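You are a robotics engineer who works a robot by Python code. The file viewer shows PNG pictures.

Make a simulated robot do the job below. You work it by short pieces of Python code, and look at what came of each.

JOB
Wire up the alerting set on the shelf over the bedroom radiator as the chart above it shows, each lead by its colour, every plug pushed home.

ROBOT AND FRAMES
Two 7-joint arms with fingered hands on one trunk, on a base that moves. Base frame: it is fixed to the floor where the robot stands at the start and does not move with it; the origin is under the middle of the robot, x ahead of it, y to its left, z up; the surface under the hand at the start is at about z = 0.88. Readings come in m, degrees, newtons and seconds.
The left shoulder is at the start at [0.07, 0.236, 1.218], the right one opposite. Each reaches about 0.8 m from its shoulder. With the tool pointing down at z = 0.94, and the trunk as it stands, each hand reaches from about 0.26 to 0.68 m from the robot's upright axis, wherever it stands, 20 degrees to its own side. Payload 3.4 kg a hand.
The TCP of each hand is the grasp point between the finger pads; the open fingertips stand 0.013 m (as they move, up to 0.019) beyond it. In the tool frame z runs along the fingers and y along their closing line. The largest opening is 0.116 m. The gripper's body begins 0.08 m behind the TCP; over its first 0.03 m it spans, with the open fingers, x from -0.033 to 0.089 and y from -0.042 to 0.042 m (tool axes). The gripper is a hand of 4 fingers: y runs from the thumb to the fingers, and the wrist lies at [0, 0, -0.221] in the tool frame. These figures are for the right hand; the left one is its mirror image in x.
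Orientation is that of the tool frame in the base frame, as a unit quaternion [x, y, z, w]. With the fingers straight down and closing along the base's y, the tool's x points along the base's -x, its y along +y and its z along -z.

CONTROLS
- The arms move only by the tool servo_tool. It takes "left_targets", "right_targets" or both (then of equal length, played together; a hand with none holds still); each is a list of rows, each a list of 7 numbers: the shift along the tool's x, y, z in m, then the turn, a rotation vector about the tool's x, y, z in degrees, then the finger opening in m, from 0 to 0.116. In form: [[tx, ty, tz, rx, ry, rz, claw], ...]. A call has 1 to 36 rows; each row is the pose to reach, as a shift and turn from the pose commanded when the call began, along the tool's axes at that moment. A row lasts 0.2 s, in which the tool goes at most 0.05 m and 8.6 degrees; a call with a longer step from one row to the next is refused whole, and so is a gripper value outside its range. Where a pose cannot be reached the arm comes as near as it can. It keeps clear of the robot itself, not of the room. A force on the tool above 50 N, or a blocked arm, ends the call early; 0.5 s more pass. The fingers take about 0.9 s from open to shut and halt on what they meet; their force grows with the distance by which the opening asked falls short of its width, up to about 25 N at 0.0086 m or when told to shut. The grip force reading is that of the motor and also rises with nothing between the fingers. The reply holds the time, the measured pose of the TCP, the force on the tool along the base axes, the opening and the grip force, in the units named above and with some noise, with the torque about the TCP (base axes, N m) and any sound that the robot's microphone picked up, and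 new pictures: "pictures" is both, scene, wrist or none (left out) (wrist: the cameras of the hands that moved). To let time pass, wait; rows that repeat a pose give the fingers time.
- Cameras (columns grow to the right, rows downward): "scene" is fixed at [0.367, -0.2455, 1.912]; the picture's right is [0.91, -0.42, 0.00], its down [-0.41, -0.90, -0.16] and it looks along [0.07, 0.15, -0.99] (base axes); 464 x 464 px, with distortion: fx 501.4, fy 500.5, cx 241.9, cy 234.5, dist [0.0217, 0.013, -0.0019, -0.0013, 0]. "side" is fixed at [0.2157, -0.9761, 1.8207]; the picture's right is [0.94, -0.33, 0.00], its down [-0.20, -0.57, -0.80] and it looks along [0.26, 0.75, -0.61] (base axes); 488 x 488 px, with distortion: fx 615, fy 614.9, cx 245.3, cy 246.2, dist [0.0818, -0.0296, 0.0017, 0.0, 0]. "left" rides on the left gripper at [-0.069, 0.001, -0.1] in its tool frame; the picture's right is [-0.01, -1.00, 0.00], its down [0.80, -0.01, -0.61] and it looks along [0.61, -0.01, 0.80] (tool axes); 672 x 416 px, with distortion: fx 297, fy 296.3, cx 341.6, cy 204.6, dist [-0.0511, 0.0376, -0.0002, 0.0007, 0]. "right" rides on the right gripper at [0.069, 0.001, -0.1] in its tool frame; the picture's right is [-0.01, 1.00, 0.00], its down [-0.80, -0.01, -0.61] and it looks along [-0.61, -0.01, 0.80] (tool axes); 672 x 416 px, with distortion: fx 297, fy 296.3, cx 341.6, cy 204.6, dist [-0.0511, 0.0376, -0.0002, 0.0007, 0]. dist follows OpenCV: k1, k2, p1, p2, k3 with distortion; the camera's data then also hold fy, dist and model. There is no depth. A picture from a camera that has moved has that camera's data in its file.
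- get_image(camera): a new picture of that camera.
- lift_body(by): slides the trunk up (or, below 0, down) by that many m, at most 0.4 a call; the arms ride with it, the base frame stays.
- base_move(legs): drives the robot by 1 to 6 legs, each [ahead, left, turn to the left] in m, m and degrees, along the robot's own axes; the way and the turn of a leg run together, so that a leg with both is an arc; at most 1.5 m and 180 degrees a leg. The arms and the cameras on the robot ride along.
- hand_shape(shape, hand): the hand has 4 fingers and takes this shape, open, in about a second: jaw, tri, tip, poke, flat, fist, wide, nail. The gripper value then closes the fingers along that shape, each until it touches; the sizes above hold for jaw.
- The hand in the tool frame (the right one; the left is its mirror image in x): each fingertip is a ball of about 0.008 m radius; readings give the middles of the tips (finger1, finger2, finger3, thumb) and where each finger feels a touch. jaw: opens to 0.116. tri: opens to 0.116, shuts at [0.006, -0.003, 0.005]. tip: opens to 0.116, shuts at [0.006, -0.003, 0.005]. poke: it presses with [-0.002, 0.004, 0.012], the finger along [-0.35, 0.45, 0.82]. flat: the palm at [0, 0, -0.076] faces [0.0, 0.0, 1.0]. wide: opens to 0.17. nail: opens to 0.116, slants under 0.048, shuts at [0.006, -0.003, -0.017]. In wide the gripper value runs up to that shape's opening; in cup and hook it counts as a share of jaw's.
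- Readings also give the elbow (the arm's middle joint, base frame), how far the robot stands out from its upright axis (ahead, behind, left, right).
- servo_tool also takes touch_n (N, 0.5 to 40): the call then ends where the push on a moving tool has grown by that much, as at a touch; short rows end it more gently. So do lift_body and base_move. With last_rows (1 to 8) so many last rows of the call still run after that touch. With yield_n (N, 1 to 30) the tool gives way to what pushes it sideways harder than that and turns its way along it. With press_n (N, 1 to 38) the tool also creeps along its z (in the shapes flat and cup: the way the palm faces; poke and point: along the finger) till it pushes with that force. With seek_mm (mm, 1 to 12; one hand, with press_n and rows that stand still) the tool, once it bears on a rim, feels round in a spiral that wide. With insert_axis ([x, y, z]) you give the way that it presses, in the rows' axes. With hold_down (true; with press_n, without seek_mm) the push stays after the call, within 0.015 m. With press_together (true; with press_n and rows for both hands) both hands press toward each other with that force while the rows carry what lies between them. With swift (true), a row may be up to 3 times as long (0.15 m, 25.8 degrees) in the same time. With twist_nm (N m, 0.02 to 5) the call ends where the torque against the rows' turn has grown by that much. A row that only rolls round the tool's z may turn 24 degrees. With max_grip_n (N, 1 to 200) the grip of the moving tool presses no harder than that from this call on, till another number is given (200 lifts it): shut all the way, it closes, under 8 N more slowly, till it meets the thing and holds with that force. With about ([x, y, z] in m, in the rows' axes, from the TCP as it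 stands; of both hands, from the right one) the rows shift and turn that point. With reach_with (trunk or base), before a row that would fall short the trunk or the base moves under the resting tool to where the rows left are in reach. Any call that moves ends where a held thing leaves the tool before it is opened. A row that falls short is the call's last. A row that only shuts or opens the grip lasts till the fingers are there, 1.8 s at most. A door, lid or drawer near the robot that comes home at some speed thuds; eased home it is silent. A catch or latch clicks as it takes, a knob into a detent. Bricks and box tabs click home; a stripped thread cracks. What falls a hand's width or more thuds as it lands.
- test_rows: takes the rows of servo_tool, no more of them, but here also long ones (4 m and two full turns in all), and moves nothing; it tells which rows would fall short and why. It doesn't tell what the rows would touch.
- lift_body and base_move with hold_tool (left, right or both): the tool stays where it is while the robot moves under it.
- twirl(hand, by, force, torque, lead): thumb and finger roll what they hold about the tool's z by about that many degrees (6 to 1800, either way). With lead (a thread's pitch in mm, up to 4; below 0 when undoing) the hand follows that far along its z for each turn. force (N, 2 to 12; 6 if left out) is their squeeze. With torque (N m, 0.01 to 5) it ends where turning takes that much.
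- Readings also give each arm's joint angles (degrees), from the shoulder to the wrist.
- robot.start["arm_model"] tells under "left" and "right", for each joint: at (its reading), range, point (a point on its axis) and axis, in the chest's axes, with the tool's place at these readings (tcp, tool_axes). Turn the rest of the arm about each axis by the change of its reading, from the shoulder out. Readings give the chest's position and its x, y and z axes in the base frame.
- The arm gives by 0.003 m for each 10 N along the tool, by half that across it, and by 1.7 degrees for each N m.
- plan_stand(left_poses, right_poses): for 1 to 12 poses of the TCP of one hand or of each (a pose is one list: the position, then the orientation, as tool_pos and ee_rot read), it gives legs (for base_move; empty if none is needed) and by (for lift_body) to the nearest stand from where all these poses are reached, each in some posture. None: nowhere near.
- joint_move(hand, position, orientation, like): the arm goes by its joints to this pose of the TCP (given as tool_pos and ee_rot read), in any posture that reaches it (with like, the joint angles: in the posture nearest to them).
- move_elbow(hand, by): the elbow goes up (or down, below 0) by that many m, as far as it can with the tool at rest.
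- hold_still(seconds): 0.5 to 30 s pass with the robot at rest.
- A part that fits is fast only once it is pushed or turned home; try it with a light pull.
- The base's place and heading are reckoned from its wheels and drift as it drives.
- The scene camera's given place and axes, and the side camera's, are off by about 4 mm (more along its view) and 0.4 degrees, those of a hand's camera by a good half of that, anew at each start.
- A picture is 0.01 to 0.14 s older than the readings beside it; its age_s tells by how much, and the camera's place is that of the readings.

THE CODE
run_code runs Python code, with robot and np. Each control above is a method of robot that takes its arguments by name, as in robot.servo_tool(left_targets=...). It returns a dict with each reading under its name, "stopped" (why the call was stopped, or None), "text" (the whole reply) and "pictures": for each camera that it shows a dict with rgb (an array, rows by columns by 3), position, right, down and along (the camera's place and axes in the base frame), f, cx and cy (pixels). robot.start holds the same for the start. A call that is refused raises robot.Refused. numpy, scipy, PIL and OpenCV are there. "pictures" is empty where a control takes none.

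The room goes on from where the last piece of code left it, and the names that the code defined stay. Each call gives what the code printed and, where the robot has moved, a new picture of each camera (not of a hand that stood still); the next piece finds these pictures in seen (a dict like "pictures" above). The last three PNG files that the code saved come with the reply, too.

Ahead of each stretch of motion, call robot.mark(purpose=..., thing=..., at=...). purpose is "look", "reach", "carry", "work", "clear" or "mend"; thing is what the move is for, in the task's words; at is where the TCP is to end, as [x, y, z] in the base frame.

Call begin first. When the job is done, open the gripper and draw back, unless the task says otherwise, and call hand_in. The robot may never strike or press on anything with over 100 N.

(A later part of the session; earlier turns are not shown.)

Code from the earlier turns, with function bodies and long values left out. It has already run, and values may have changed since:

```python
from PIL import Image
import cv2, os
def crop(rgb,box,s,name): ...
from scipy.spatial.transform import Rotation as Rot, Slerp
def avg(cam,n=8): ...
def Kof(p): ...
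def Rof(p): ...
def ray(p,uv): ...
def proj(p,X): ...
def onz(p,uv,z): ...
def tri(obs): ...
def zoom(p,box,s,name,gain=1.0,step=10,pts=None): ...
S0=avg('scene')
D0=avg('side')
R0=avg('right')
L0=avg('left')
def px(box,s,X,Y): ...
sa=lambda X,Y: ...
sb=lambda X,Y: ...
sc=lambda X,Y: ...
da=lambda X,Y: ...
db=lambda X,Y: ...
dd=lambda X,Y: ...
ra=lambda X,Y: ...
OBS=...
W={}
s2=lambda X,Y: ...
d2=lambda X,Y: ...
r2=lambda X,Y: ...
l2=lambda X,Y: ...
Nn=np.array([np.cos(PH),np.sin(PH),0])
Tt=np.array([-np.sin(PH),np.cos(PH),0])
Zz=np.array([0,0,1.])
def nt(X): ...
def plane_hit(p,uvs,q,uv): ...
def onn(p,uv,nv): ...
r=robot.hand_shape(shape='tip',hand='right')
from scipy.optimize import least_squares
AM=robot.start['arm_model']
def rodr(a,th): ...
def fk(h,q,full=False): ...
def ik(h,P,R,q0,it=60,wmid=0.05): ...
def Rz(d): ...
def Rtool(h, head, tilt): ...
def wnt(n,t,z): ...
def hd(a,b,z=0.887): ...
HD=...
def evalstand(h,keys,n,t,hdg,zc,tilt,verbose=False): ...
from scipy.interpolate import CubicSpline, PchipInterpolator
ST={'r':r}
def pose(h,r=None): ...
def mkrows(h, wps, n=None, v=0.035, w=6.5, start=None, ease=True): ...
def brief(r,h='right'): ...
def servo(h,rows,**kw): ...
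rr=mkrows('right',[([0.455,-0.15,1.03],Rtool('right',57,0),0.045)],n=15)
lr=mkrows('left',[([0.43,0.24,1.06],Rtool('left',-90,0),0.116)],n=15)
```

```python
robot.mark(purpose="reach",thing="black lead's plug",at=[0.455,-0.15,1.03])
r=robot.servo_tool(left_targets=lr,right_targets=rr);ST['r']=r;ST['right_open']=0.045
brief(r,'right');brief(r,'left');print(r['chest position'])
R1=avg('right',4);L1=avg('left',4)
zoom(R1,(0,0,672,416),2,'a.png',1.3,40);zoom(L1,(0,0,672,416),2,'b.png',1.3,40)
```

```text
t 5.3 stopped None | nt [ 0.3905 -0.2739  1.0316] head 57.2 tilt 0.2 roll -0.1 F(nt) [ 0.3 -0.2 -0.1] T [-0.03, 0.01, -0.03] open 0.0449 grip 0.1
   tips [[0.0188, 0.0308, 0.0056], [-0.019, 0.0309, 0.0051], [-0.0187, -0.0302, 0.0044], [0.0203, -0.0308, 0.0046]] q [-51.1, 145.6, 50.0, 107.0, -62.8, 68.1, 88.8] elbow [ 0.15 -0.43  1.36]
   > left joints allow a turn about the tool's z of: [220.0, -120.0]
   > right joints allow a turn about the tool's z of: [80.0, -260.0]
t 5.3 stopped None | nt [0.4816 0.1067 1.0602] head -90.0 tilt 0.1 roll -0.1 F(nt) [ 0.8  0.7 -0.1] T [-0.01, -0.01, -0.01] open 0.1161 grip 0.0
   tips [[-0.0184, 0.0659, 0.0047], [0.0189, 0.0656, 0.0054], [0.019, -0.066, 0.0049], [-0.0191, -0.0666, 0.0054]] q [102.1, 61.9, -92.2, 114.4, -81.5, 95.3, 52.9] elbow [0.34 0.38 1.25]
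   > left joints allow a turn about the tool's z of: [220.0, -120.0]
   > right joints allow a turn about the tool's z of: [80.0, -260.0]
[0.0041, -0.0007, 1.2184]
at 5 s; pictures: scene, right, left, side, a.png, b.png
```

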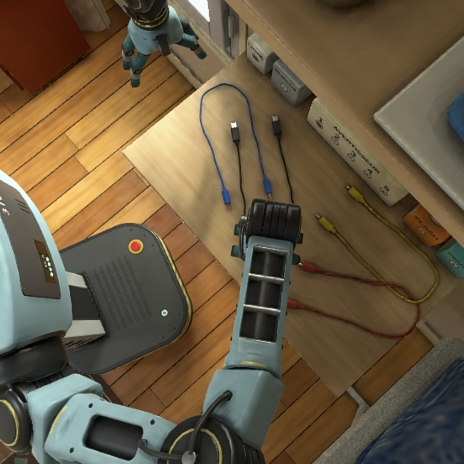

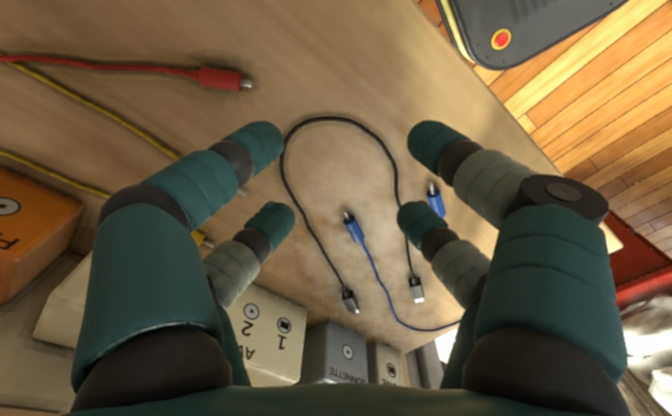

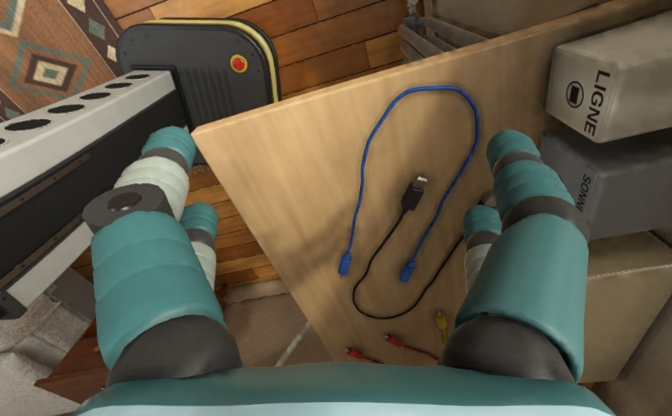

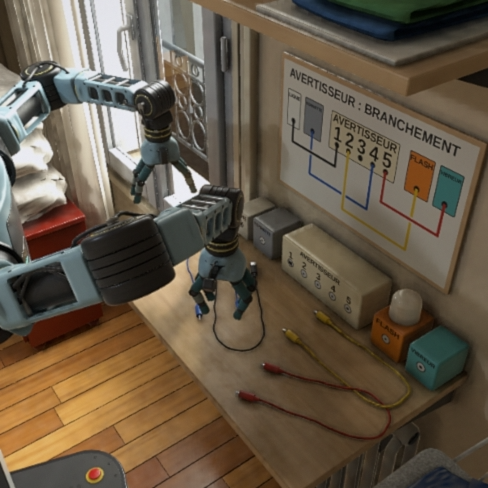

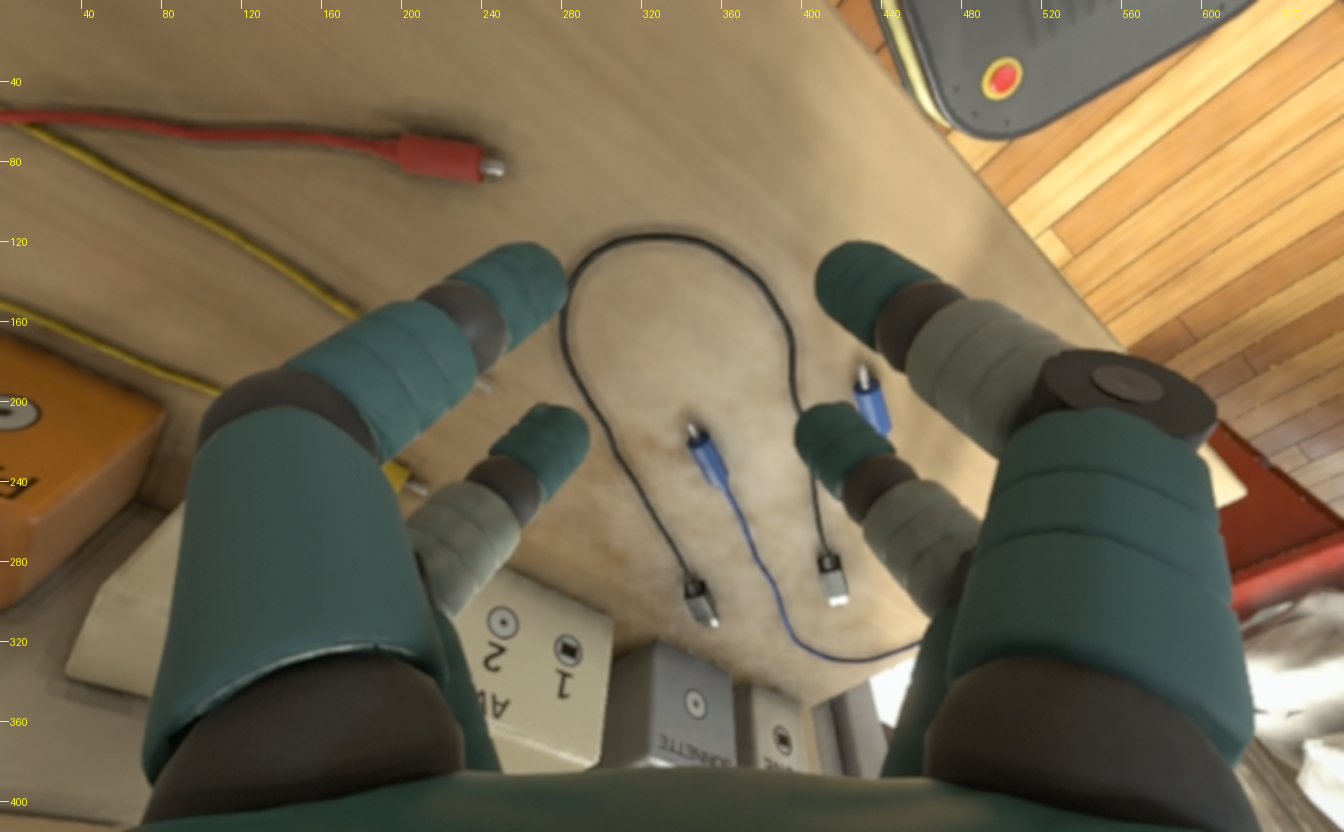

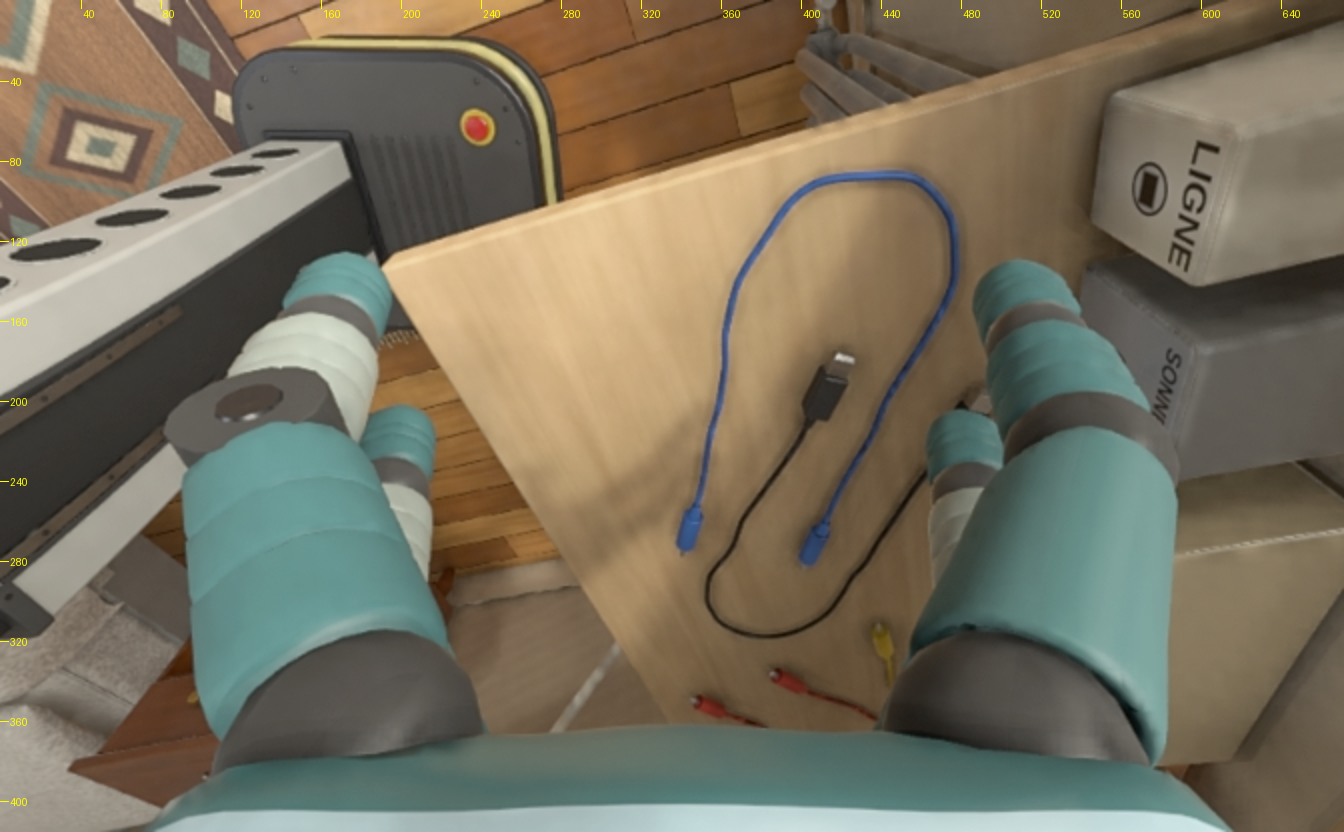

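```python
R1=avg('right',10);L1=avg('left',10)
def montage(ims,name,cols=2):
    w=max(i.width for i in ims);h=max(i.height for i in ims);rows=(len(ims)+cols-1)//cols
    M=Image.new('RGB',(w*cols,h*rows))
    for k,i in enumerate(ims): M.paste(i,((k%cols)*w,(k//cols)*h))
    M.save(name)
montage([zoom(L1,(550,70,600,120),12,None,1.3),zoom(L1,(390,168,440,218),12,None,1.5),zoom(R1,(240,295,300,345),10,None,1.3),zoom(R1,(335,335,405,385),8.5,None,1.3)],'a.png')
montage([zoom(R1,(325,275,375,325),12,None,1.5),zoom(R1,(390,265,440,315),12,None,1.5),zoom(R1,(190,55,260,105),8.5,None,1.3),zoom(R1,(330,200,380,250),12,None,1.3)],'b.png')
```

```text
at 5 s; pictures: a.png, b.png
```

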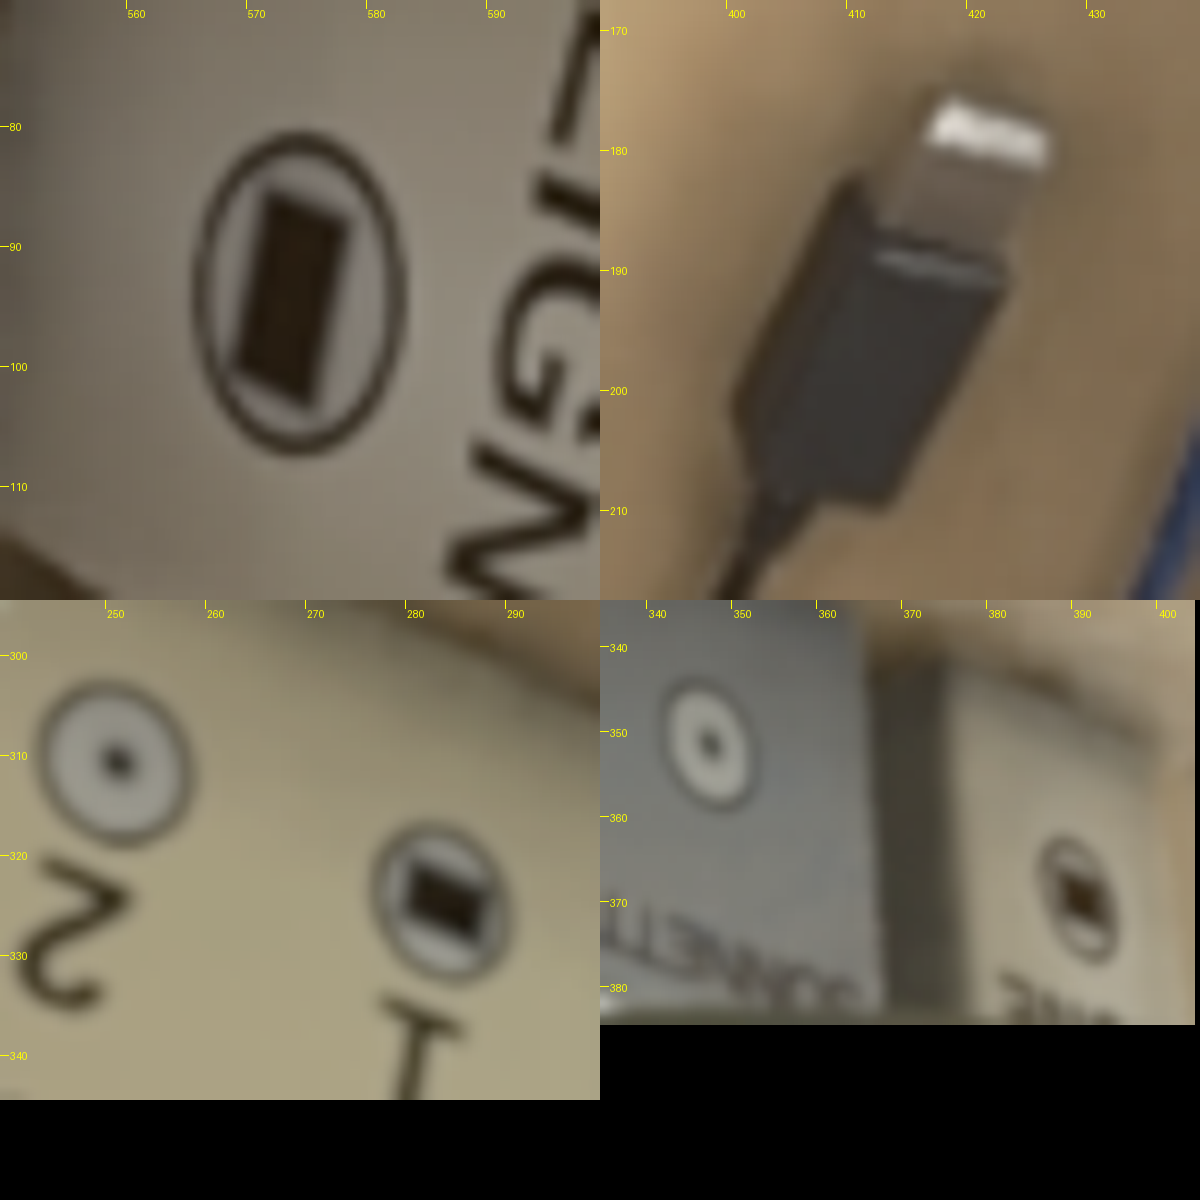

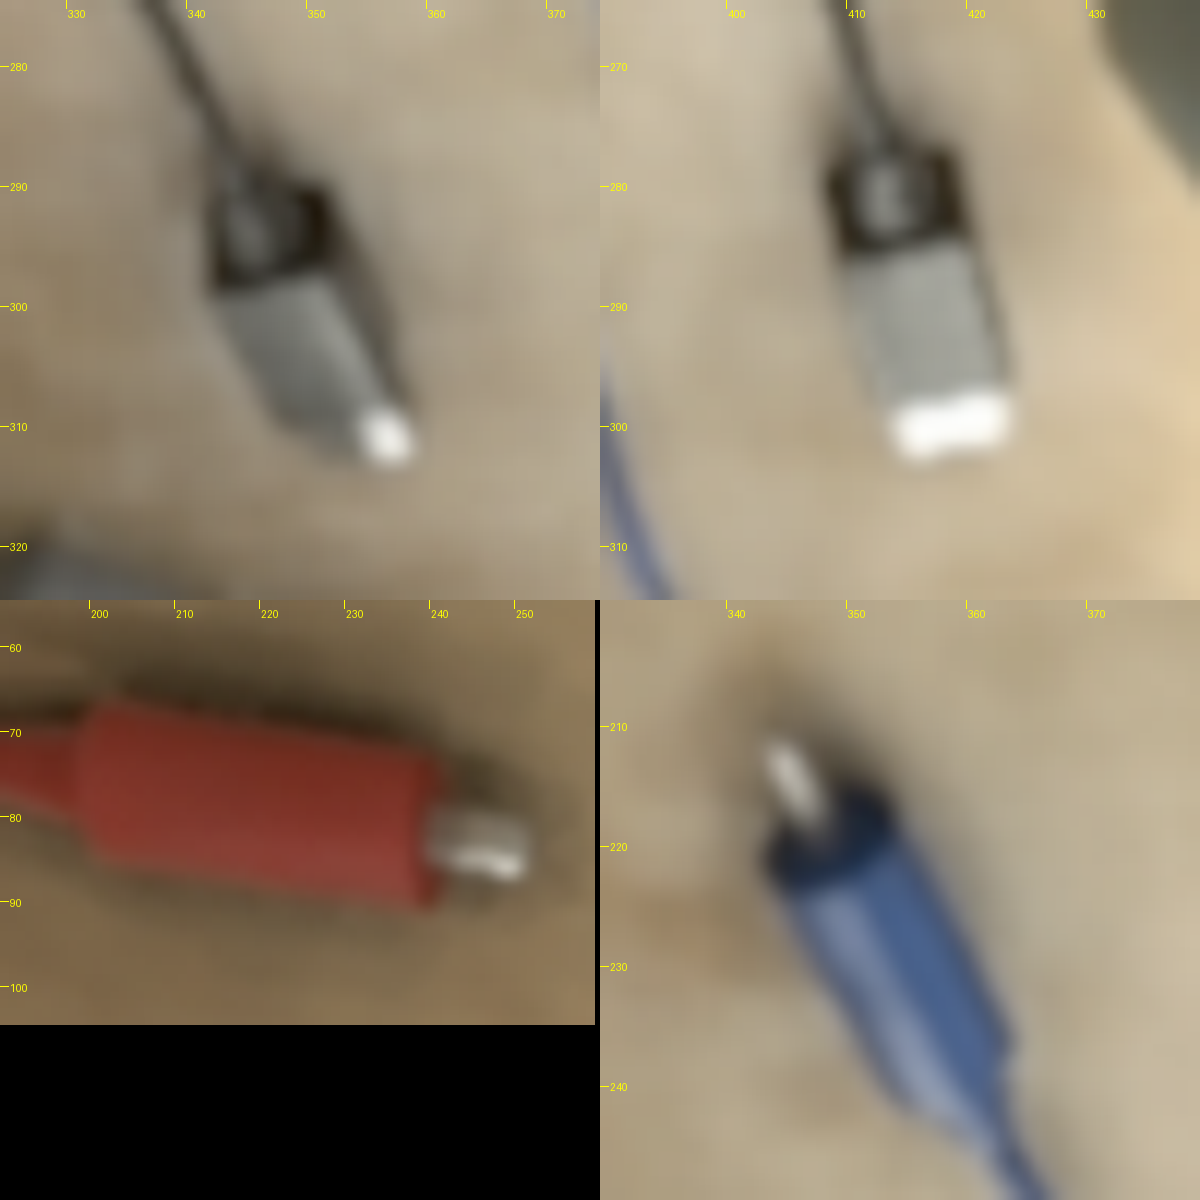

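```python
VIEWS={}; OB=[]
def addview(name,p,cam,stand=0): VIEWS[name]=dict(p=p,cam=cam,stand=stand)
for nm,p,c in [('S0',S0,'scene'),('D0',D0,'side'),('R0',R0,'right'),('L0',L0,'left'),('R1',R1,'right'),('L1',L1,'left')]: addview(nm,p,c)
nmof={id(v['p']):k for k,v in VIEWS.items()}
for k,o in OBS.items():
    for p,uv in o: OB.append((k,nmof[id(p)],uv,0.35 if k not in HD else 0.7))
def ob(k,v,uv,s=0.4): OB.append((k,v,tuple(uv),s))
ob('2','R1',(251.3,310.8));ob('1','R1',(283.8,324.7));ob('SON','R1',(347.4,351.6));ob('LIGNE','R1',(390.7,369.8));ob('LIGNE','L1',(573.75,94.3))
ob('r1','R1',px((190,55),8.5,260,205),0.8);ob('b1','R1',px((330,200),12,295,350),0.8);ob('k1','R1',px((325,275),12,300,295),1);ob('k2','R1',px((390,265),12,315,280),1)
ob('k2','L1',px((390,168),12,265,355),1);ob('b2','L1',(344,265.3),0.8);ob('b1','L1',(406.5,272.3),0.8);ob('b2','L0',l2(848,883),0.8)
ob('estop','S0',s2(352,641),0.6);ob('estop','D0',d2(236,1185),0.6);ob('estop','R1',r2(1002,78),0.8);ob('estop','L1',r2(478,128),0.8)
ob('FL','S0',s2(318,395),1);ob('FL','D0',d2(279,695),1);ob('FL','L0',l2(541,1137),1);ob('FL','L1',r2(384,268),2)
CAMS=['scene','side','right','left'];CE={c:np.zeros(6) for c in CAMS};SE={0:np.zeros(3)};VE={}
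def corr(p,cam,stand,ve=None,ce=None,se=None):
    # corrected camera in the true (start) frame
    ce=CE[cam] if ce is None else ce;R=Rof(p).T;pos=np.array(p['position'])+R@ce[:3];R=R@Rot.from_rotvec(ce[3:]).as_matrix()
    if ve is not None: pos=pos+ve[:3];R=Rot.from_rotvec(ve[3:]).as_matrix()@R
    if cam in('right','left'):
        se=SE[stand] if se is None else se;c0=np.array([0.65,-0.05,0]);Q=Rz(np.degrees(se[2]));pos=Q@(pos-c0)+c0+np.r_[se[:2],0];R=Q@R
    q=dict(p);q['position']=pos;q['right'],q['down'],q['along']=R.T;return q
def toodo(X,stand):
    se=SE[stand];c0=np.array([0.65,-0.05,0]);return Rz(-np.degrees(se[2]))@(np.array(X)-c0-np.r_[se[:2],0])+c0
def BA(verbose=True):
    keys=sorted({o[0] for o in OB});vs=[v for v in VIEWS if VIEWS[v]['cam'] in('right','left') and any(o[1]==v for o in OB)];sts=sorted({VIEWS[v]['stand'] for v in vs}-{0})
    for k in keys:
        if k not in W: W[k]=tri([(VIEWS[o[1]]['p'],o[2]) for o in OB if o[0]==k])[0]
    x0=np.r_[np.concatenate([CE[c] for c in CAMS]),np.concatenate([SE.get(s,np.zeros(3)) for s in sts]) if sts else [],np.zeros(6*len(vs)),np.concatenate([W[k] for k in keys])]
    def un(x):
        ce={c:x[6*i:6*i+6] for i,c in enumerate(CAMS)};i0=24
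        se={0:np.zeros(3)};se.update({s:x[i0+3*i:i0+3*i+3] for i,s in enumerate(sts)});i0+=3*len(sts)
        ve={v:x[i0+6*i:i0+6*i+6] for i,v in enumerate(vs)};i0+=6*len(vs)
        return ce,se,ve,{k:x[i0+3*i:i0+3*i+3] for i,k in enumerate(keys)}
    byv={v:[o for o in OB if o[1]==v] for v in VIEWS if any(o[1]==v for o in OB)}
    def res(x,rep=False):
        ce,se,ve,X=un(x);out=[]
        for v,os_ in byv.items():
            V=VIEWS[v];q=corr(V['p'],V['cam'],V['stand'],ve.get(v),ce[V['cam']],se.get(V['stand']))
            e=proj(q,[X[o[0]] for o in os_])-np.array([o[2] for o in os_]);out.append((e/np.array([[o[3]] for o in os_])).ravel())
            if rep: print(v,' '.join(f"{o[0]}({a[0]:.1f},{a[1]:.1f})" for o,a in zip(os_,e)))
        for c in CAMS:
            k=1 if c in('scene','side') else 0.55
            out.append(ce[c]/(k*np.r_[0.003,0.003,0.006,[np.radians(0.3)]*3]))
        for s in sts: out.append(se[s]/np.array([0.01,0.01,0.02]))
        for v in vs: out.append(ve[v]/np.r_[[0.0005]*3,[np.radians(0.12)]*3])
        for f in EXTRA: out.append(np.atleast_1d(f(X,ce,se)))
        return np.concatenate(out)
    s=least_squares(res,x0,x_scale=0.003,loss='soft_l1',f_scale=2.0,max_nfev=25)
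    ce,se,ve,X=un(s.x);CE.update(ce);SE.update(se);VE.update(ve);W.update(X)
    if verbose:
        res(s.x,True)
        for c in CAMS: print(c,(ce[c][:3]*1000).round(1),np.degrees(ce[c][3:]).round(2))
        print('stands',SE)
        for k in keys: print(k,nt(W[k]))
EXTRA=[]
BA()
```

```text
S0 LIGNE(0.1,0.0) SON(0.1,0.1) 1(-0.3,-0.1) 2(0.1,-0.0) 3(0.1,0.1) 4(0.0,0.0) 5(-0.2,-0.1) FLASH(0.1,-0.0) VIB(0.2,0.0) y1(-0.1,-0.1) y2(-0.3,0.0) r1(-0.5,-0.1) r2(-0.2,-0.1) b1(-0.1,0.1) b2(-0.4,-0.1) k1(0.0,-0.1) k2(-0.0,0.4) estop(0.3,-0.1) FL(0.0,-0.1)
D0 LIGNE(0.2,-0.2) SON(-0.0,-0.4) 1(-0.0,0.2) 2(-0.1,0.0) 3(0.0,-0.0) 4(-0.0,0.1) 5(0.1,0.0) FLASH(-0.1,-0.0) VIB(-0.2,0.0) y1(0.1,-0.1) y2(0.1,0.1) r1(0.3,0.1) r2(0.7,-0.3) b1(-0.4,0.3) b2(-0.4,-0.1) k1(0.1,0.9) k2(-0.1,0.0) estop(0.0,0.2) FL(0.4,0.3)
R0 2(0.1,-0.1) 3(0.1,-0.0) 4(0.1,0.1) 5(-0.1,0.1) FLASH(0.0,-0.0) VIB(0.1,-0.0) y1(-0.2,-0.1) y2(0.0,0.2) r1(-0.4,0.4) r2(-0.1,-0.4) b1(-0.2,0.1) b2(-0.3,0.2)
L0 b2(0.0,-0.1) FL(-0.1,0.3)
R1 2(-0.1,0.0) 1(-0.2,0.1) SON(0.0,-0.2) LIGNE(0.4,-0.2) r1(0.2,-0.0) b1(-0.1,0.3) k1(0.2,0.8) k2(0.0,0.3) estop(0.2,0.3)
L1 LIGNE(0.0,0.0) k2(0.2,-0.2) b2(-0.0,-0.1) b1(-0.1,-0.1) estop(-0.3,0.1) FL(-0.0,-0.0)
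scene [-3.3 -0.7 -1.8] [ 0.05 -0.1   0.03]
side [-1.1  0.7  3.4] [ 0.02 -0.28  0.11]
right [-1.   0.6  3.9] [-0.04 -0.05 -0.08]
left [ 0.5  0.  -2.4] [ 0.02 -0.02 -0.03]
stands {0: array([0., 0., 0.])}
1 [ 0.6595 -0.147   0.9218]
2 [ 0.6606 -0.194   0.9207]
3 [ 0.6606 -0.242   0.9207]
4 [ 0.6607 -0.2898  0.9204]
5 [ 0.6602 -0.338   0.921 ]
FL [0.3181 0.0968 0.8789]
FLASH [ 0.6594 -0.4472  0.9212]
LIGNE [0.6603 0.0522 0.9217]
SON [ 0.6599 -0.0379  0.9215]
VIB [ 0.6594 -0.5369  0.9214]
b1 [ 0.4971 -0.168   0.8892]
b2 [ 0.4169 -0.1281  0.89  ]
estop [0.1657 0.0763 0.2528]
k1 [ 0.5997 -0.085   0.8876]
k2 [ 0.5226 -0.0384  0.8897]
r1 [ 0.4464 -0.3507  0.8893]
r2 [ 0.3669 -0.3777  0.8886]
y1 [ 0.6238 -0.3036  0.8889]
y2 [ 0.5342 -0.3085  0.8902]
at 5 s; pictures: none, as the robot has not moved
```

```python
def rel(n,t,z,st=(0.13,0.04)): return np.array([n-st[0]-0.0009,t-st[1]+0.0038,z])
def onerow(h,P,R,o):
    P0,R0_=pose(h);return [*map(float,R0_.T@(P-P0)),*map(float,np.degrees(Rot.from_matrix(R0_.T@R).as_rotvec())),o]
rows=[onerow('right',rel(0.59,-0.10,0.895),Rtool('right',57,0),0.04),onerow('right',rel(0.62,-0.147,0.925),Rtool('right',0,0),0.04),onerow('right',rel(0.51,-0.055,0.895),Rtool('right',57,0),0.04),onerow('right',rel(0.62,0.052,0.925),Rtool('right',0,0),0.04)]
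print(robot.test_rows(right_targets=rows)['text'])
print(robot.test_rows(right_targets=rows[:1])['text'])
for nm,P,hh in [('hover',rel(0.575,-0.12,1.0),57),('k1',rel(0.59,-0.10,0.895),57),('1',rel(0.62,-0.147,0.925),0),('k2',rel(0.51,-0.055,0.895),57),('LIGNE',rel(0.62,0.052,0.925),0)]:
    for q0 in [[65,45,-70,100,-110,80,120],[65,45,-70,100,70,-80,-60]]:
        q,e,m=ik('right',P-np.array([0,0,1.2185]),Rtool('right',hh,0),q0);print(nm,q.round(),round(e,4),round(m))
```

```text
right hand would fall short: row 1, 2, 3, 4 (row 1: joint 1, 2 at its end (1 is at the shoulder); short by 0.049 m and 0.0 degrees; another posture of the arm reaches the last pose; with reach_with the robot looks for a place from which the rows are in reach)
right fingertips at the last pose, as now bent (base frame): [[0.47, 0.047, 0.919], [0.508, 0.047, 0.919], [0.508, -0.014, 0.92], [0.47, -0.015, 0.919]]
right hand would fall short: row 1 (row 1: joint 1, 2 at its end (1 is at the shoulder); short by 0.049 m and 0.0 degrees; another posture of the arm reaches the last pose; with reach_with the robot looks for a place from which the rows are in reach)
right fingertips at the last pose, as now bent (base frame): [[0.422, -0.135, 0.89], [0.443, -0.103, 0.889], [0.494, -0.137, 0.89], [0.474, -0.169, 0.889]]
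hover [ 97.  46. -98. 108. -86.  86.  95.] 0.0 29
hover [ 93.  46. -94. 108.  92. -88. -85.] 0.0 27
k1 [  80.   39.  -96.  100. -100.   79.   95.] 0.0 36
k1 [ 76.  39. -91. 100.  77. -82. -86.] 0.0 33
1 [ 81.  44. -92.  95. -97.  83. 142.] 0.0 30
1 [ 79.  44. -89.  95.  82. -85. -38.] 0.0 30
k2 [  79.   37.  -98.  115. -104.   81.  112.] 0.0 29
k2 [ 76.  38. -95. 115.  75. -83. -68.] 0.0 29
LIGNE [ 84.   8. -96.  74. -94.  82. 156.] 0.0 16
LIGNE [ 81.   8. -92.  74.  83. -85. -24.] 0.0 30
at 5 s; pictures: scene, side
```

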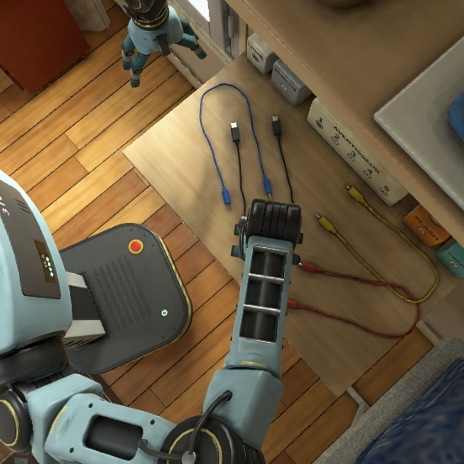

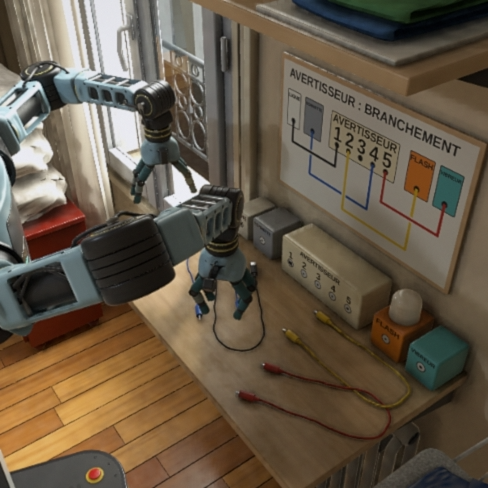

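```python
qa=np.array(ST['r']['right_joint angles']);ch=np.array(ST['r']['chest position'])
PH_=rel(0.565,-0.135,1.02)
for q0 in [[80,45,-95,105,-100,80,95],[76,45,-91,105,77,-82,-86]]:
    qb,e,m=ik('right',PH_-ch,Rtool('right',57,0),q0,wmid=0.0);print(qb.round(),e)
    for u in np.linspace(0,1,9):
        P,R,pts,_=fk('right',qa+(qb-qa)*u,True);print(round(u,2),'tcp',nt(P+ch).round(2),'z',R[:,2].round(2),'wrist',nt(pts[5]+ch).round(2),'elbow',nt(pts[3]+ch).round(2))
```

```text
[ 91.  50. -87. 112. -88.  93.  96.] 2.1138014246966696e-16
0.0 tcp [ 0.39 -0.27  1.03] z [ 0.01 -0.   -1.  ] wrist [ 0.39 -0.27  1.25] elbow [ 0.15 -0.43  1.35]
0.12 tcp [ 0.37 -0.41  1.08] z [ 0.1  -0.09 -0.99] wrist [ 0.35 -0.38  1.3 ] elbow [ 0.07 -0.46  1.37]
0.25 tcp [ 0.32 -0.5   1.09] z [ 0.13 -0.08 -0.99] wrist [ 0.3  -0.47  1.31] elbow [-0.   -0.49  1.36]
0.38 tcp [ 0.28 -0.53  1.07] z [ 0.12  0.02 -0.99] wrist [ 0.25 -0.52  1.29] elbow [-0.05 -0.5   1.31]
0.5 tcp [ 0.27 -0.51  1.04] z [ 0.11  0.16 -0.98] wrist [ 0.24 -0.54  1.25] elbow [-0.06 -0.51  1.25]
0.62 tcp [ 0.3  -0.46  1.01] z [ 0.06  0.28 -0.96] wrist [ 0.27 -0.52  1.22] elbow [-0.04 -0.52  1.2 ]
0.75 tcp [ 0.33 -0.39  1.  ] z [-0.01  0.32 -0.95] wrist [ 0.31 -0.46  1.21] elbow [ 0.01 -0.52  1.18]
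0.88 tcp [ 0.35 -0.33  1.01] z [-0.05  0.22 -0.97] wrist [ 0.35 -0.38  1.22] elbow [ 0.08 -0.51  1.18]
1.0 tcp [ 0.37 -0.29  1.02] z [-0.  0. -1.] wrist [ 0.37 -0.29  1.24] elbow [ 0.13 -0.49  1.22]
[ 87.  50. -83. 112.  90. -95. -84.] 2.4597939962959797e-16
0.0 tcp [ 0.39 -0.27  1.03] z [ 0.01 -0.   -1.  ] wrist [ 0.39 -0.27  1.25] elbow [ 0.15 -0.43  1.35]
0.12 tcp [ 0.43 -0.31  1.1 ] z [ 0.23  0.4  -0.89] wrist [ 0.35 -0.38  1.3 ] elbow [ 0.07 -0.46  1.37]
0.25 tcp [ 0.47 -0.38  1.19] z [ 0.61  0.59 -0.53] wrist [ 0.3  -0.47  1.31] elbow [-0.   -0.49  1.36]
0.38 tcp [ 0.47 -0.49  1.26] z [ 0.9   0.41 -0.14] wrist [ 0.26 -0.52  1.29] elbow [-0.05 -0.5   1.31]
0.5 tcp [ 0.46 -0.59  1.25] z [ 1.    0.07 -0.04] wrist [ 0.24 -0.54  1.25] elbow [-0.06 -0.51  1.25]
0.62 tcp [ 0.46 -0.6   1.16] z [ 0.96 -0.09 -0.27] wrist [ 0.26 -0.52  1.22] elbow [-0.04 -0.52  1.2 ]
0.75 tcp [ 0.48 -0.5   1.07] z [ 0.78  0.02 -0.62] wrist [ 0.31 -0.46  1.21] elbow [ 0.01 -0.52  1.17]
0.88 tcp [ 0.45 -0.37  1.02] z [ 0.42  0.16 -0.89] wrist [ 0.35 -0.38  1.22] elbow [ 0.08 -0.51  1.18]
1.0 tcp [ 0.37 -0.29  1.02] z [-0.  0. -1.] wrist [ 0.37 -0.29  1.24] elbow [ 0.14 -0.49  1.21]
at 5 s; pictures: none, as the robot has not moved
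```

```python
robot.mark(purpose="reach",thing="black lead's plug",at=[float(a) for a in PH_])
try:
    r=robot.joint_move(hand='right',position=[float(a) for a in PH_],orientation=[float(a) for a in Rot.from_matrix(Rtool('right',57,0)).as_quat()],like=[91,50,-87,112,-88,93,96])
    ST['r']=r;brief(r);print(r['robot x, y, heading'],r['chest position'],r['stands out'])
except robot.Refused as e: print('refused',e)
```

```text
t 9.1 stopped None | nt [ 0.3657 -0.2885  1.0206] head 57.1 tilt 0.1 roll 0.1 F(nt) [-0.9 -1.  -0.5] T [0.01, 0.02, 0.0] open 0.0451 grip 0.0
   tips [[0.0188, 0.0308, 0.0056], [-0.019, 0.0309, 0.0051], [-0.0187, -0.0302, 0.0044], [0.0203, -0.0308, 0.0046]] q [89.4, 50.0, -84.5, 112.7, -88.3, 94.8, 95.8] elbow [ 0.14 -0.49  1.22]
[-0.0009, 0.0038, 0.0] [0.0022, 0.0001, 1.2156] [0.505, 0.263, 0.529, 0.492]
at 9 s; pictures: scene, right, side
```

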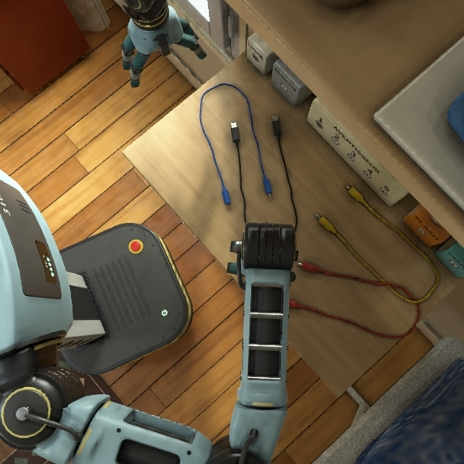

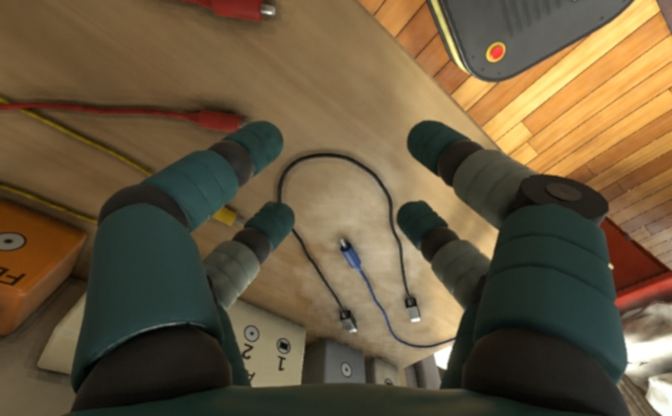

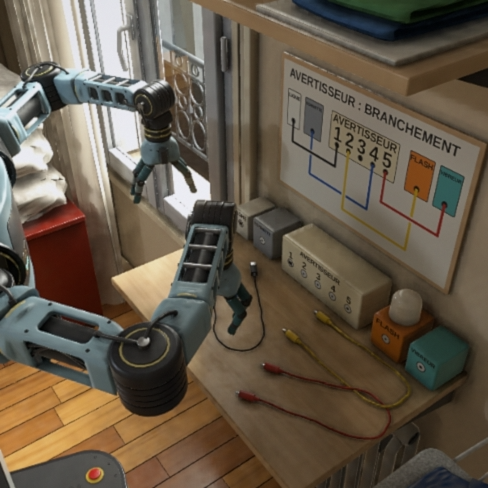

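```python
R2=avg('right',4)
rows=[onerow('right',rel(0.59,-0.10,0.895),Rtool('right',57,0),0.04),onerow('right',rel(0.62,-0.147,0.925),Rtool('right',0,0),0.04),onerow('right',rel(0.51,-0.055,0.895),Rtool('right',57,0),0.04),onerow('right',rel(0.625,0.052,0.925),Rtool('right',0,0),0.04)]
tx=robot.test_rows(right_targets=rows)['text'];print(tx)
if tx.startswith('every'):
    robot.mark(purpose="reach",thing="black lead's plug",at=[float(a) for a in wnt(0.565,-0.135,1.02)])
    r=robot.base_move(legs=[[0.1236,0.0549,16.8]]);ST['r']=r;brief(r);brief(r,'left');print(r['robot x, y, heading'],r['chest position'],r['chest axes'])
    R3=avg('right',6);L3=avg('left',6)
    zoom(R3,(0,0,672,416),2,'a.png',1.3,40);zoom(L3,(0,0,672,416),2,'b.png',1.3,40)
```

```text
every row is in reach
right fingertips at the last pose, as now bent (base frame): [[0.476, 0.046, 0.919], [0.514, 0.046, 0.919], [0.514, -0.015, 0.92], [0.476, -0.016, 0.919]]
t 11.3 stopped None | nt [ 0.5666 -0.1352  1.0211] head 73.7 tilt -0.0 roll 0.2 F(nt) [0.6 0.  0.4] T [0.03, 0.0, 0.0] open 0.0451 grip 0.0
   tips [[0.0188, 0.0308, 0.0056], [-0.019, 0.0309, 0.0051], [-0.0187, -0.0302, 0.0044], [0.0203, -0.0308, 0.0046]] q [89.4, 50.0, -84.4, 112.7, -88.3, 94.8, 95.8] elbow [ 0.4  -0.39  1.22]
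t 11.3 stopped None | nt [0.5595 0.2773 1.0609] head -73.0 tilt -0.1 roll -0.1 F(nt) [ 1.1 -0.2  0.3] T [0.0, -0.02, 0.0] open 0.1161 grip 0.1
   tips [[-0.0184, 0.0659, 0.0047], [0.0189, 0.0656, 0.0054], [0.019, -0.066, 0.0049], [-0.0191, -0.0666, 0.0054]] q [102.4, 61.9, -91.9, 114.5, -81.1, 95.7, 53.0] elbow [0.35 0.5  1.25]
[0.1196, 0.0713, 16.9] [0.1177, 0.0741, 1.2156] [[0.9569, 0.2904, -0.002], [-0.2904, 0.9569, 0.0002], [0.002, 0.0004, 1.0]]
at 11 s; pictures: scene, right, left, side, a.png, b.png
```

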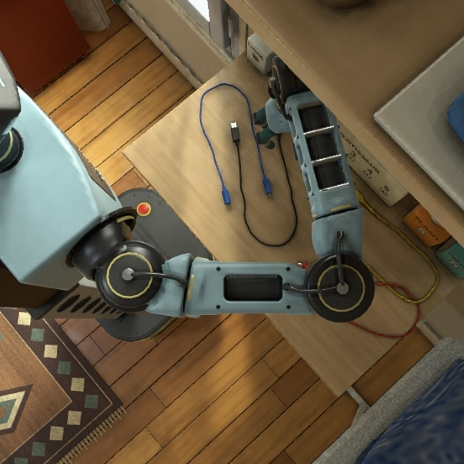

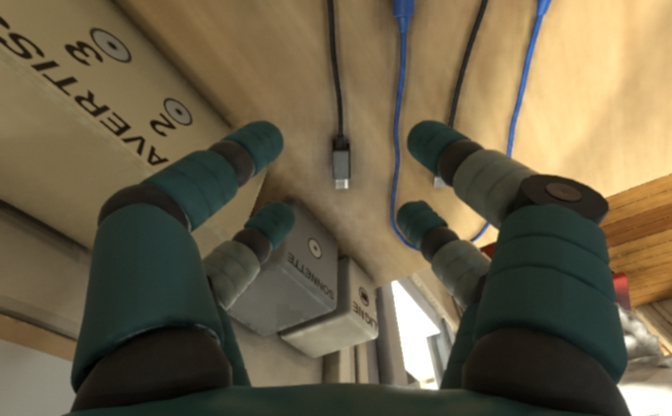

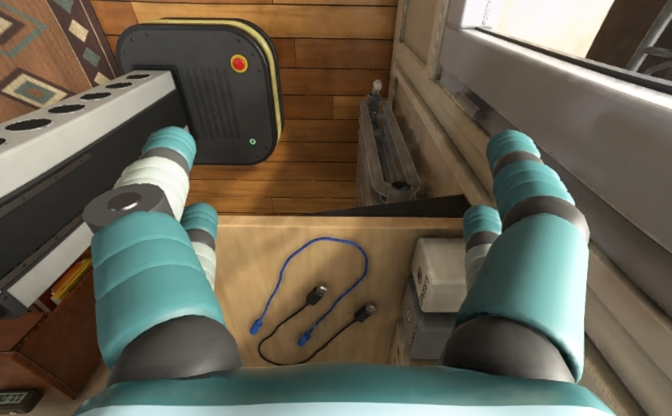

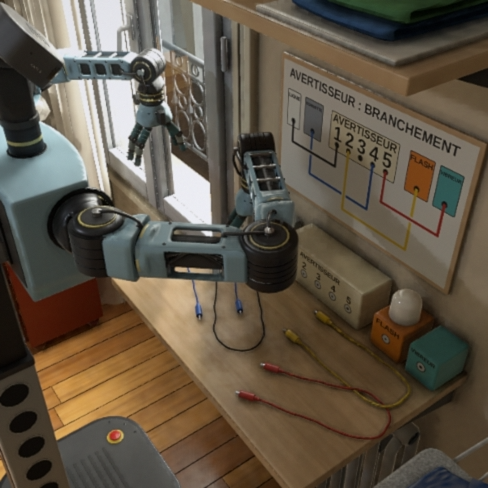

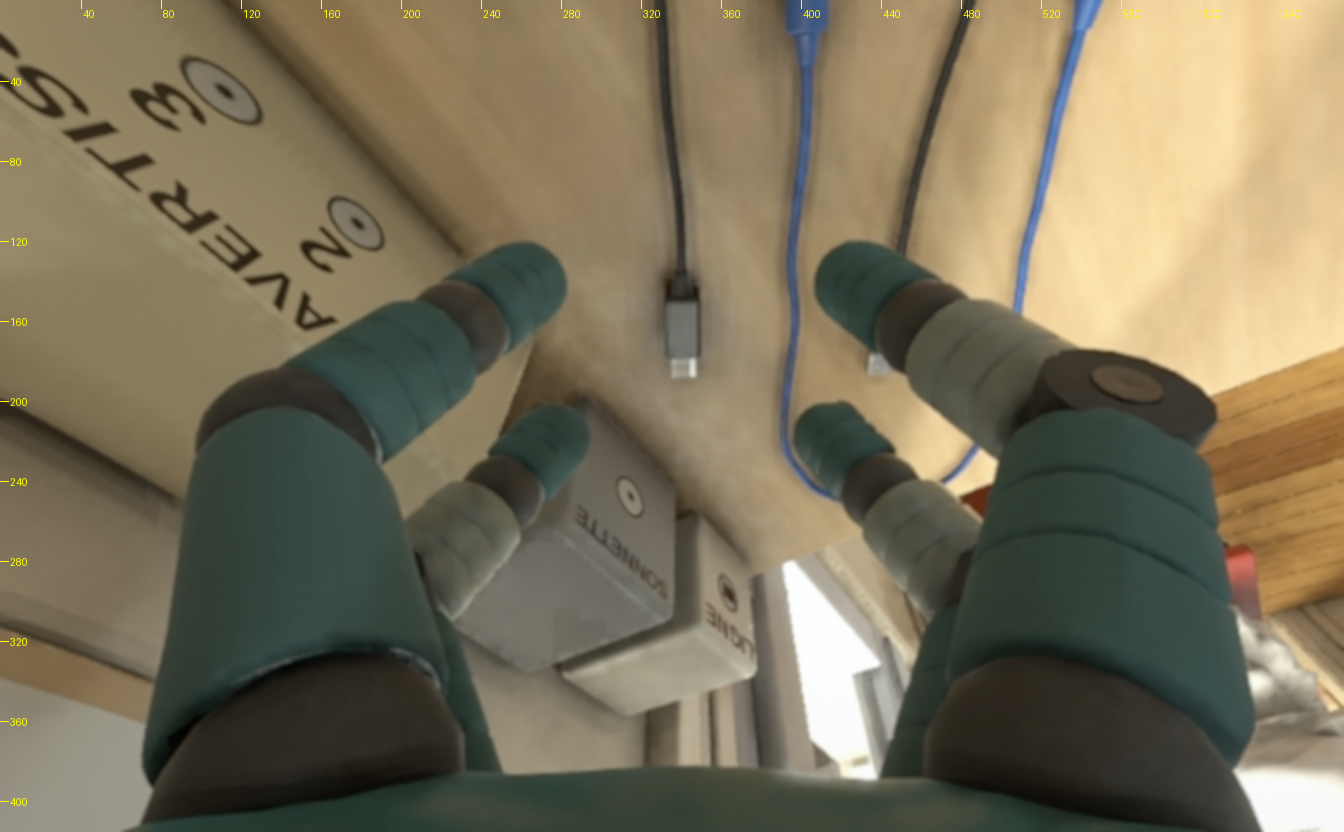

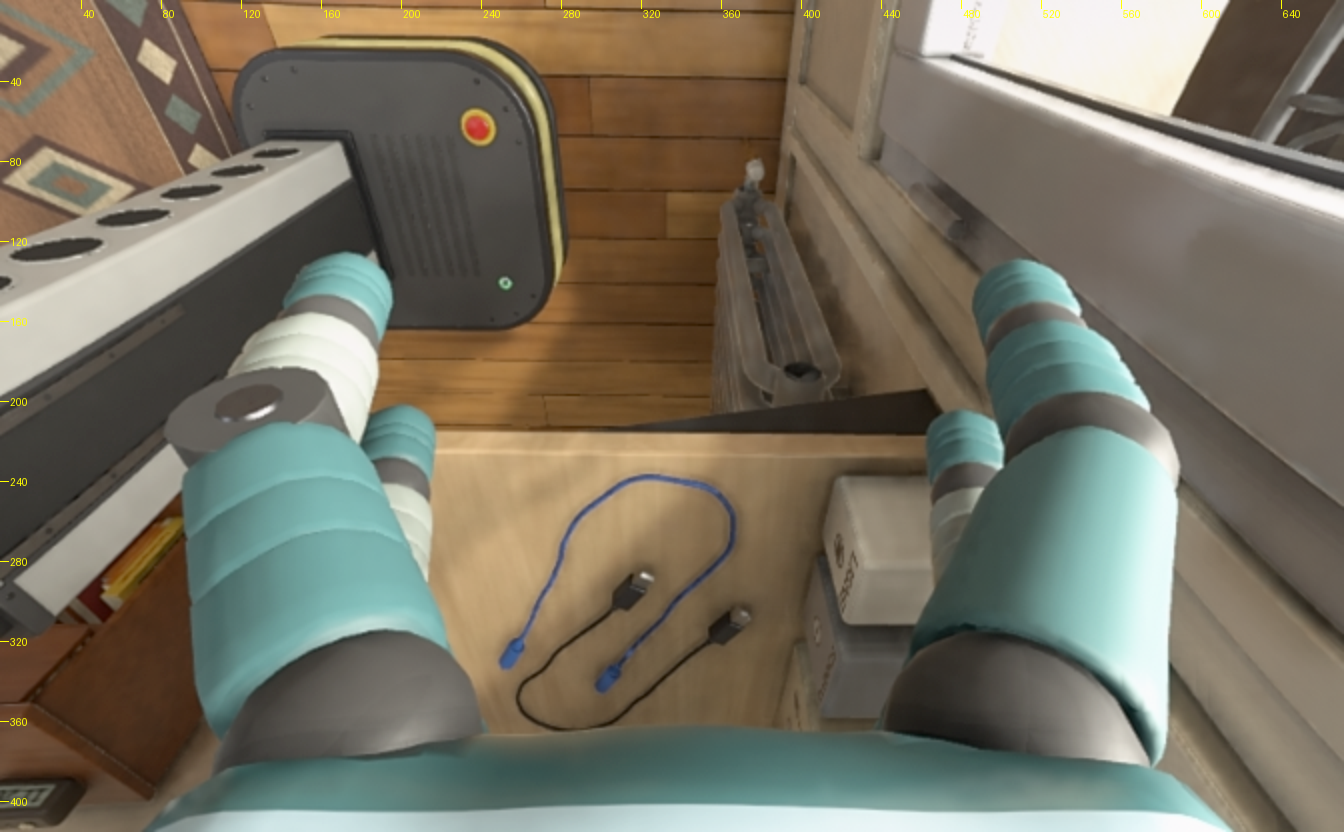

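```python
from scipy.optimize import minimize
from scipy.ndimage import map_coordinates
def cp(v):
    V=VIEWS[v];return corr(V['p'],V['cam'],V['stand'],VE.get(v))
def rect(q,C,U,V,half=0.016,res=0.0002,half2=None):
    a=np.arange(-half,half+res/2,res);b=a if half2 is None else np.arange(-half2,half2+res/2,res)
    A,B=np.meshgrid(a,b);X=C+A[...,None]*U+B[...,None]*V
    uv=proj(q,X.reshape(-1,3)).reshape(*A.shape,2).astype(np.float32)
    return cv2.remap(q['rgb'],uv[...,0],uv[...,1],cv2.INTER_CUBIC)
def ringfit(q,C,rad=None,search=0.008,arc=None):
    g=q['rgb'].astype(float).mean(2);th=np.linspace(0,2*np.pi,48,endpoint=False) if arc is None else np.radians(arc)
    D=np.cos(th)[:,None]*Tt+np.sin(th)[:,None]*Zz
    def score(x):
        c=C+x[0]*Tt+x[1]*Zz;rr=x[2]
        def s(r_):
            uv=proj(q,c+r_*D);return map_coordinates(g,[uv[:,1],uv[:,0]],order=1,mode='nearest')
        a,b,c_=s(rr),s(rr-0.0017),s(rr+0.0017)
        return np.mean((a-(b+c_)/2)/(b+c_+1))
    best=min(([a,b,rad or 0.0102] for a in np.arange(-search,search,0.0007) for b in np.arange(-search,search,0.0007)),key=score)
    s=minimize(lambda y:score(y*0.001),np.array(best)*1000,method='Nelder-Mead',options=dict(xatol=0.01,fatol=1e-6,initial_simplex=np.array(best)*1000+np.vstack([np.zeros(3),0.4*np.eye(3)])))
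    x=s.x*0.001;c=C+x[0]*Tt+x[1]*Zz
    return proj(q,c)[0],x,s.fun
def addsock(v,keys,sig=0.25,show=None,**kw):
    q=cp(v);ims=[]
    for k in keys:
        uv,x,f=ringfit(q,W[k],**kw);print(v,k,uv.round(2),(x*1000).round(2),round(f,3))
        OB[:]=[o for o in OB if not(o[0]==k and o[1]==v)];ob(k,v,uv,sig)
        im=rect(q,W[k]+x[0]*Tt+x[1]*Zz,-Tt,-Zz).copy();cv2.circle(im,(80,80),int(x[2]/0.0002),(255,0,255),1);ims.append(Image.fromarray(im).resize((240,240)))
    return ims
SE[1]=np.zeros(3)
addview('R2',R2,'right',0);addview('R3',R3,'right',1);addview('L3',L3,'left',1)
ims=addsock('R1',['2','1','SON','LIGNE'],search=0.002)+addsock('R2',['2','1','SON','FLASH'],search=0.003)+addsock('L1',['LIGNE'],search=0.002)+addsock('R3',['2','3','SON','LIGNE'],search=0.012)+addsock('L3',['LIGNE'],search=0.012)
montage(ims,'a.png',5)
montage([zoom(R3,(315,130,370,195),11,None,1.3),zoom(L3,(295,270,385,330),8,None,1.3)],'b.png')
```

```text
R1 2 [251.17 310.91] [0.03 0.13 9.65] -0.117
R1 1 [283.8  324.82] [ 0.37 -0.05  9.66] -0.082
R1 SON [347.31 351.54] [-0.23  0.27 10.22] -0.068
R1 LIGNE [390.88 369.64] [-0.43  0.22  9.61] -0.038
R2 2 [251.15 333.12] [-0.51  0.29  9.7 ] -0.115
R2 1 [283.21 345.5 ] [-0.21  0.09  9.6 ] -0.087
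R2 SON [345.93 369.2 ] [-0.56  0.31 10.07] -0.074
R2 FLASH [  7.73 240.98] [ 0.28 -0.51 10.03] -0.13
L1 LIGNE [574.01  94.34] [0.07 0.26 9.85] -0.259
R3 2 [177.94 111.62] [0.82 1.71 9.67] -0.2
R3 3 [111.37  45.53] [1.19 1.47 9.71] -0.224
R3 SON [314.64 247.9 ] [-0.87  2.96  9.98] -0.094
R3 LIGNE [363.52 296.21] [-2.4   3.14  9.55] -0.043
L3 LIGNE [421.2  281.76] [ 1.77 11.2  10.07] -0.036
at 11 s; pictures: a.png, b.png
```

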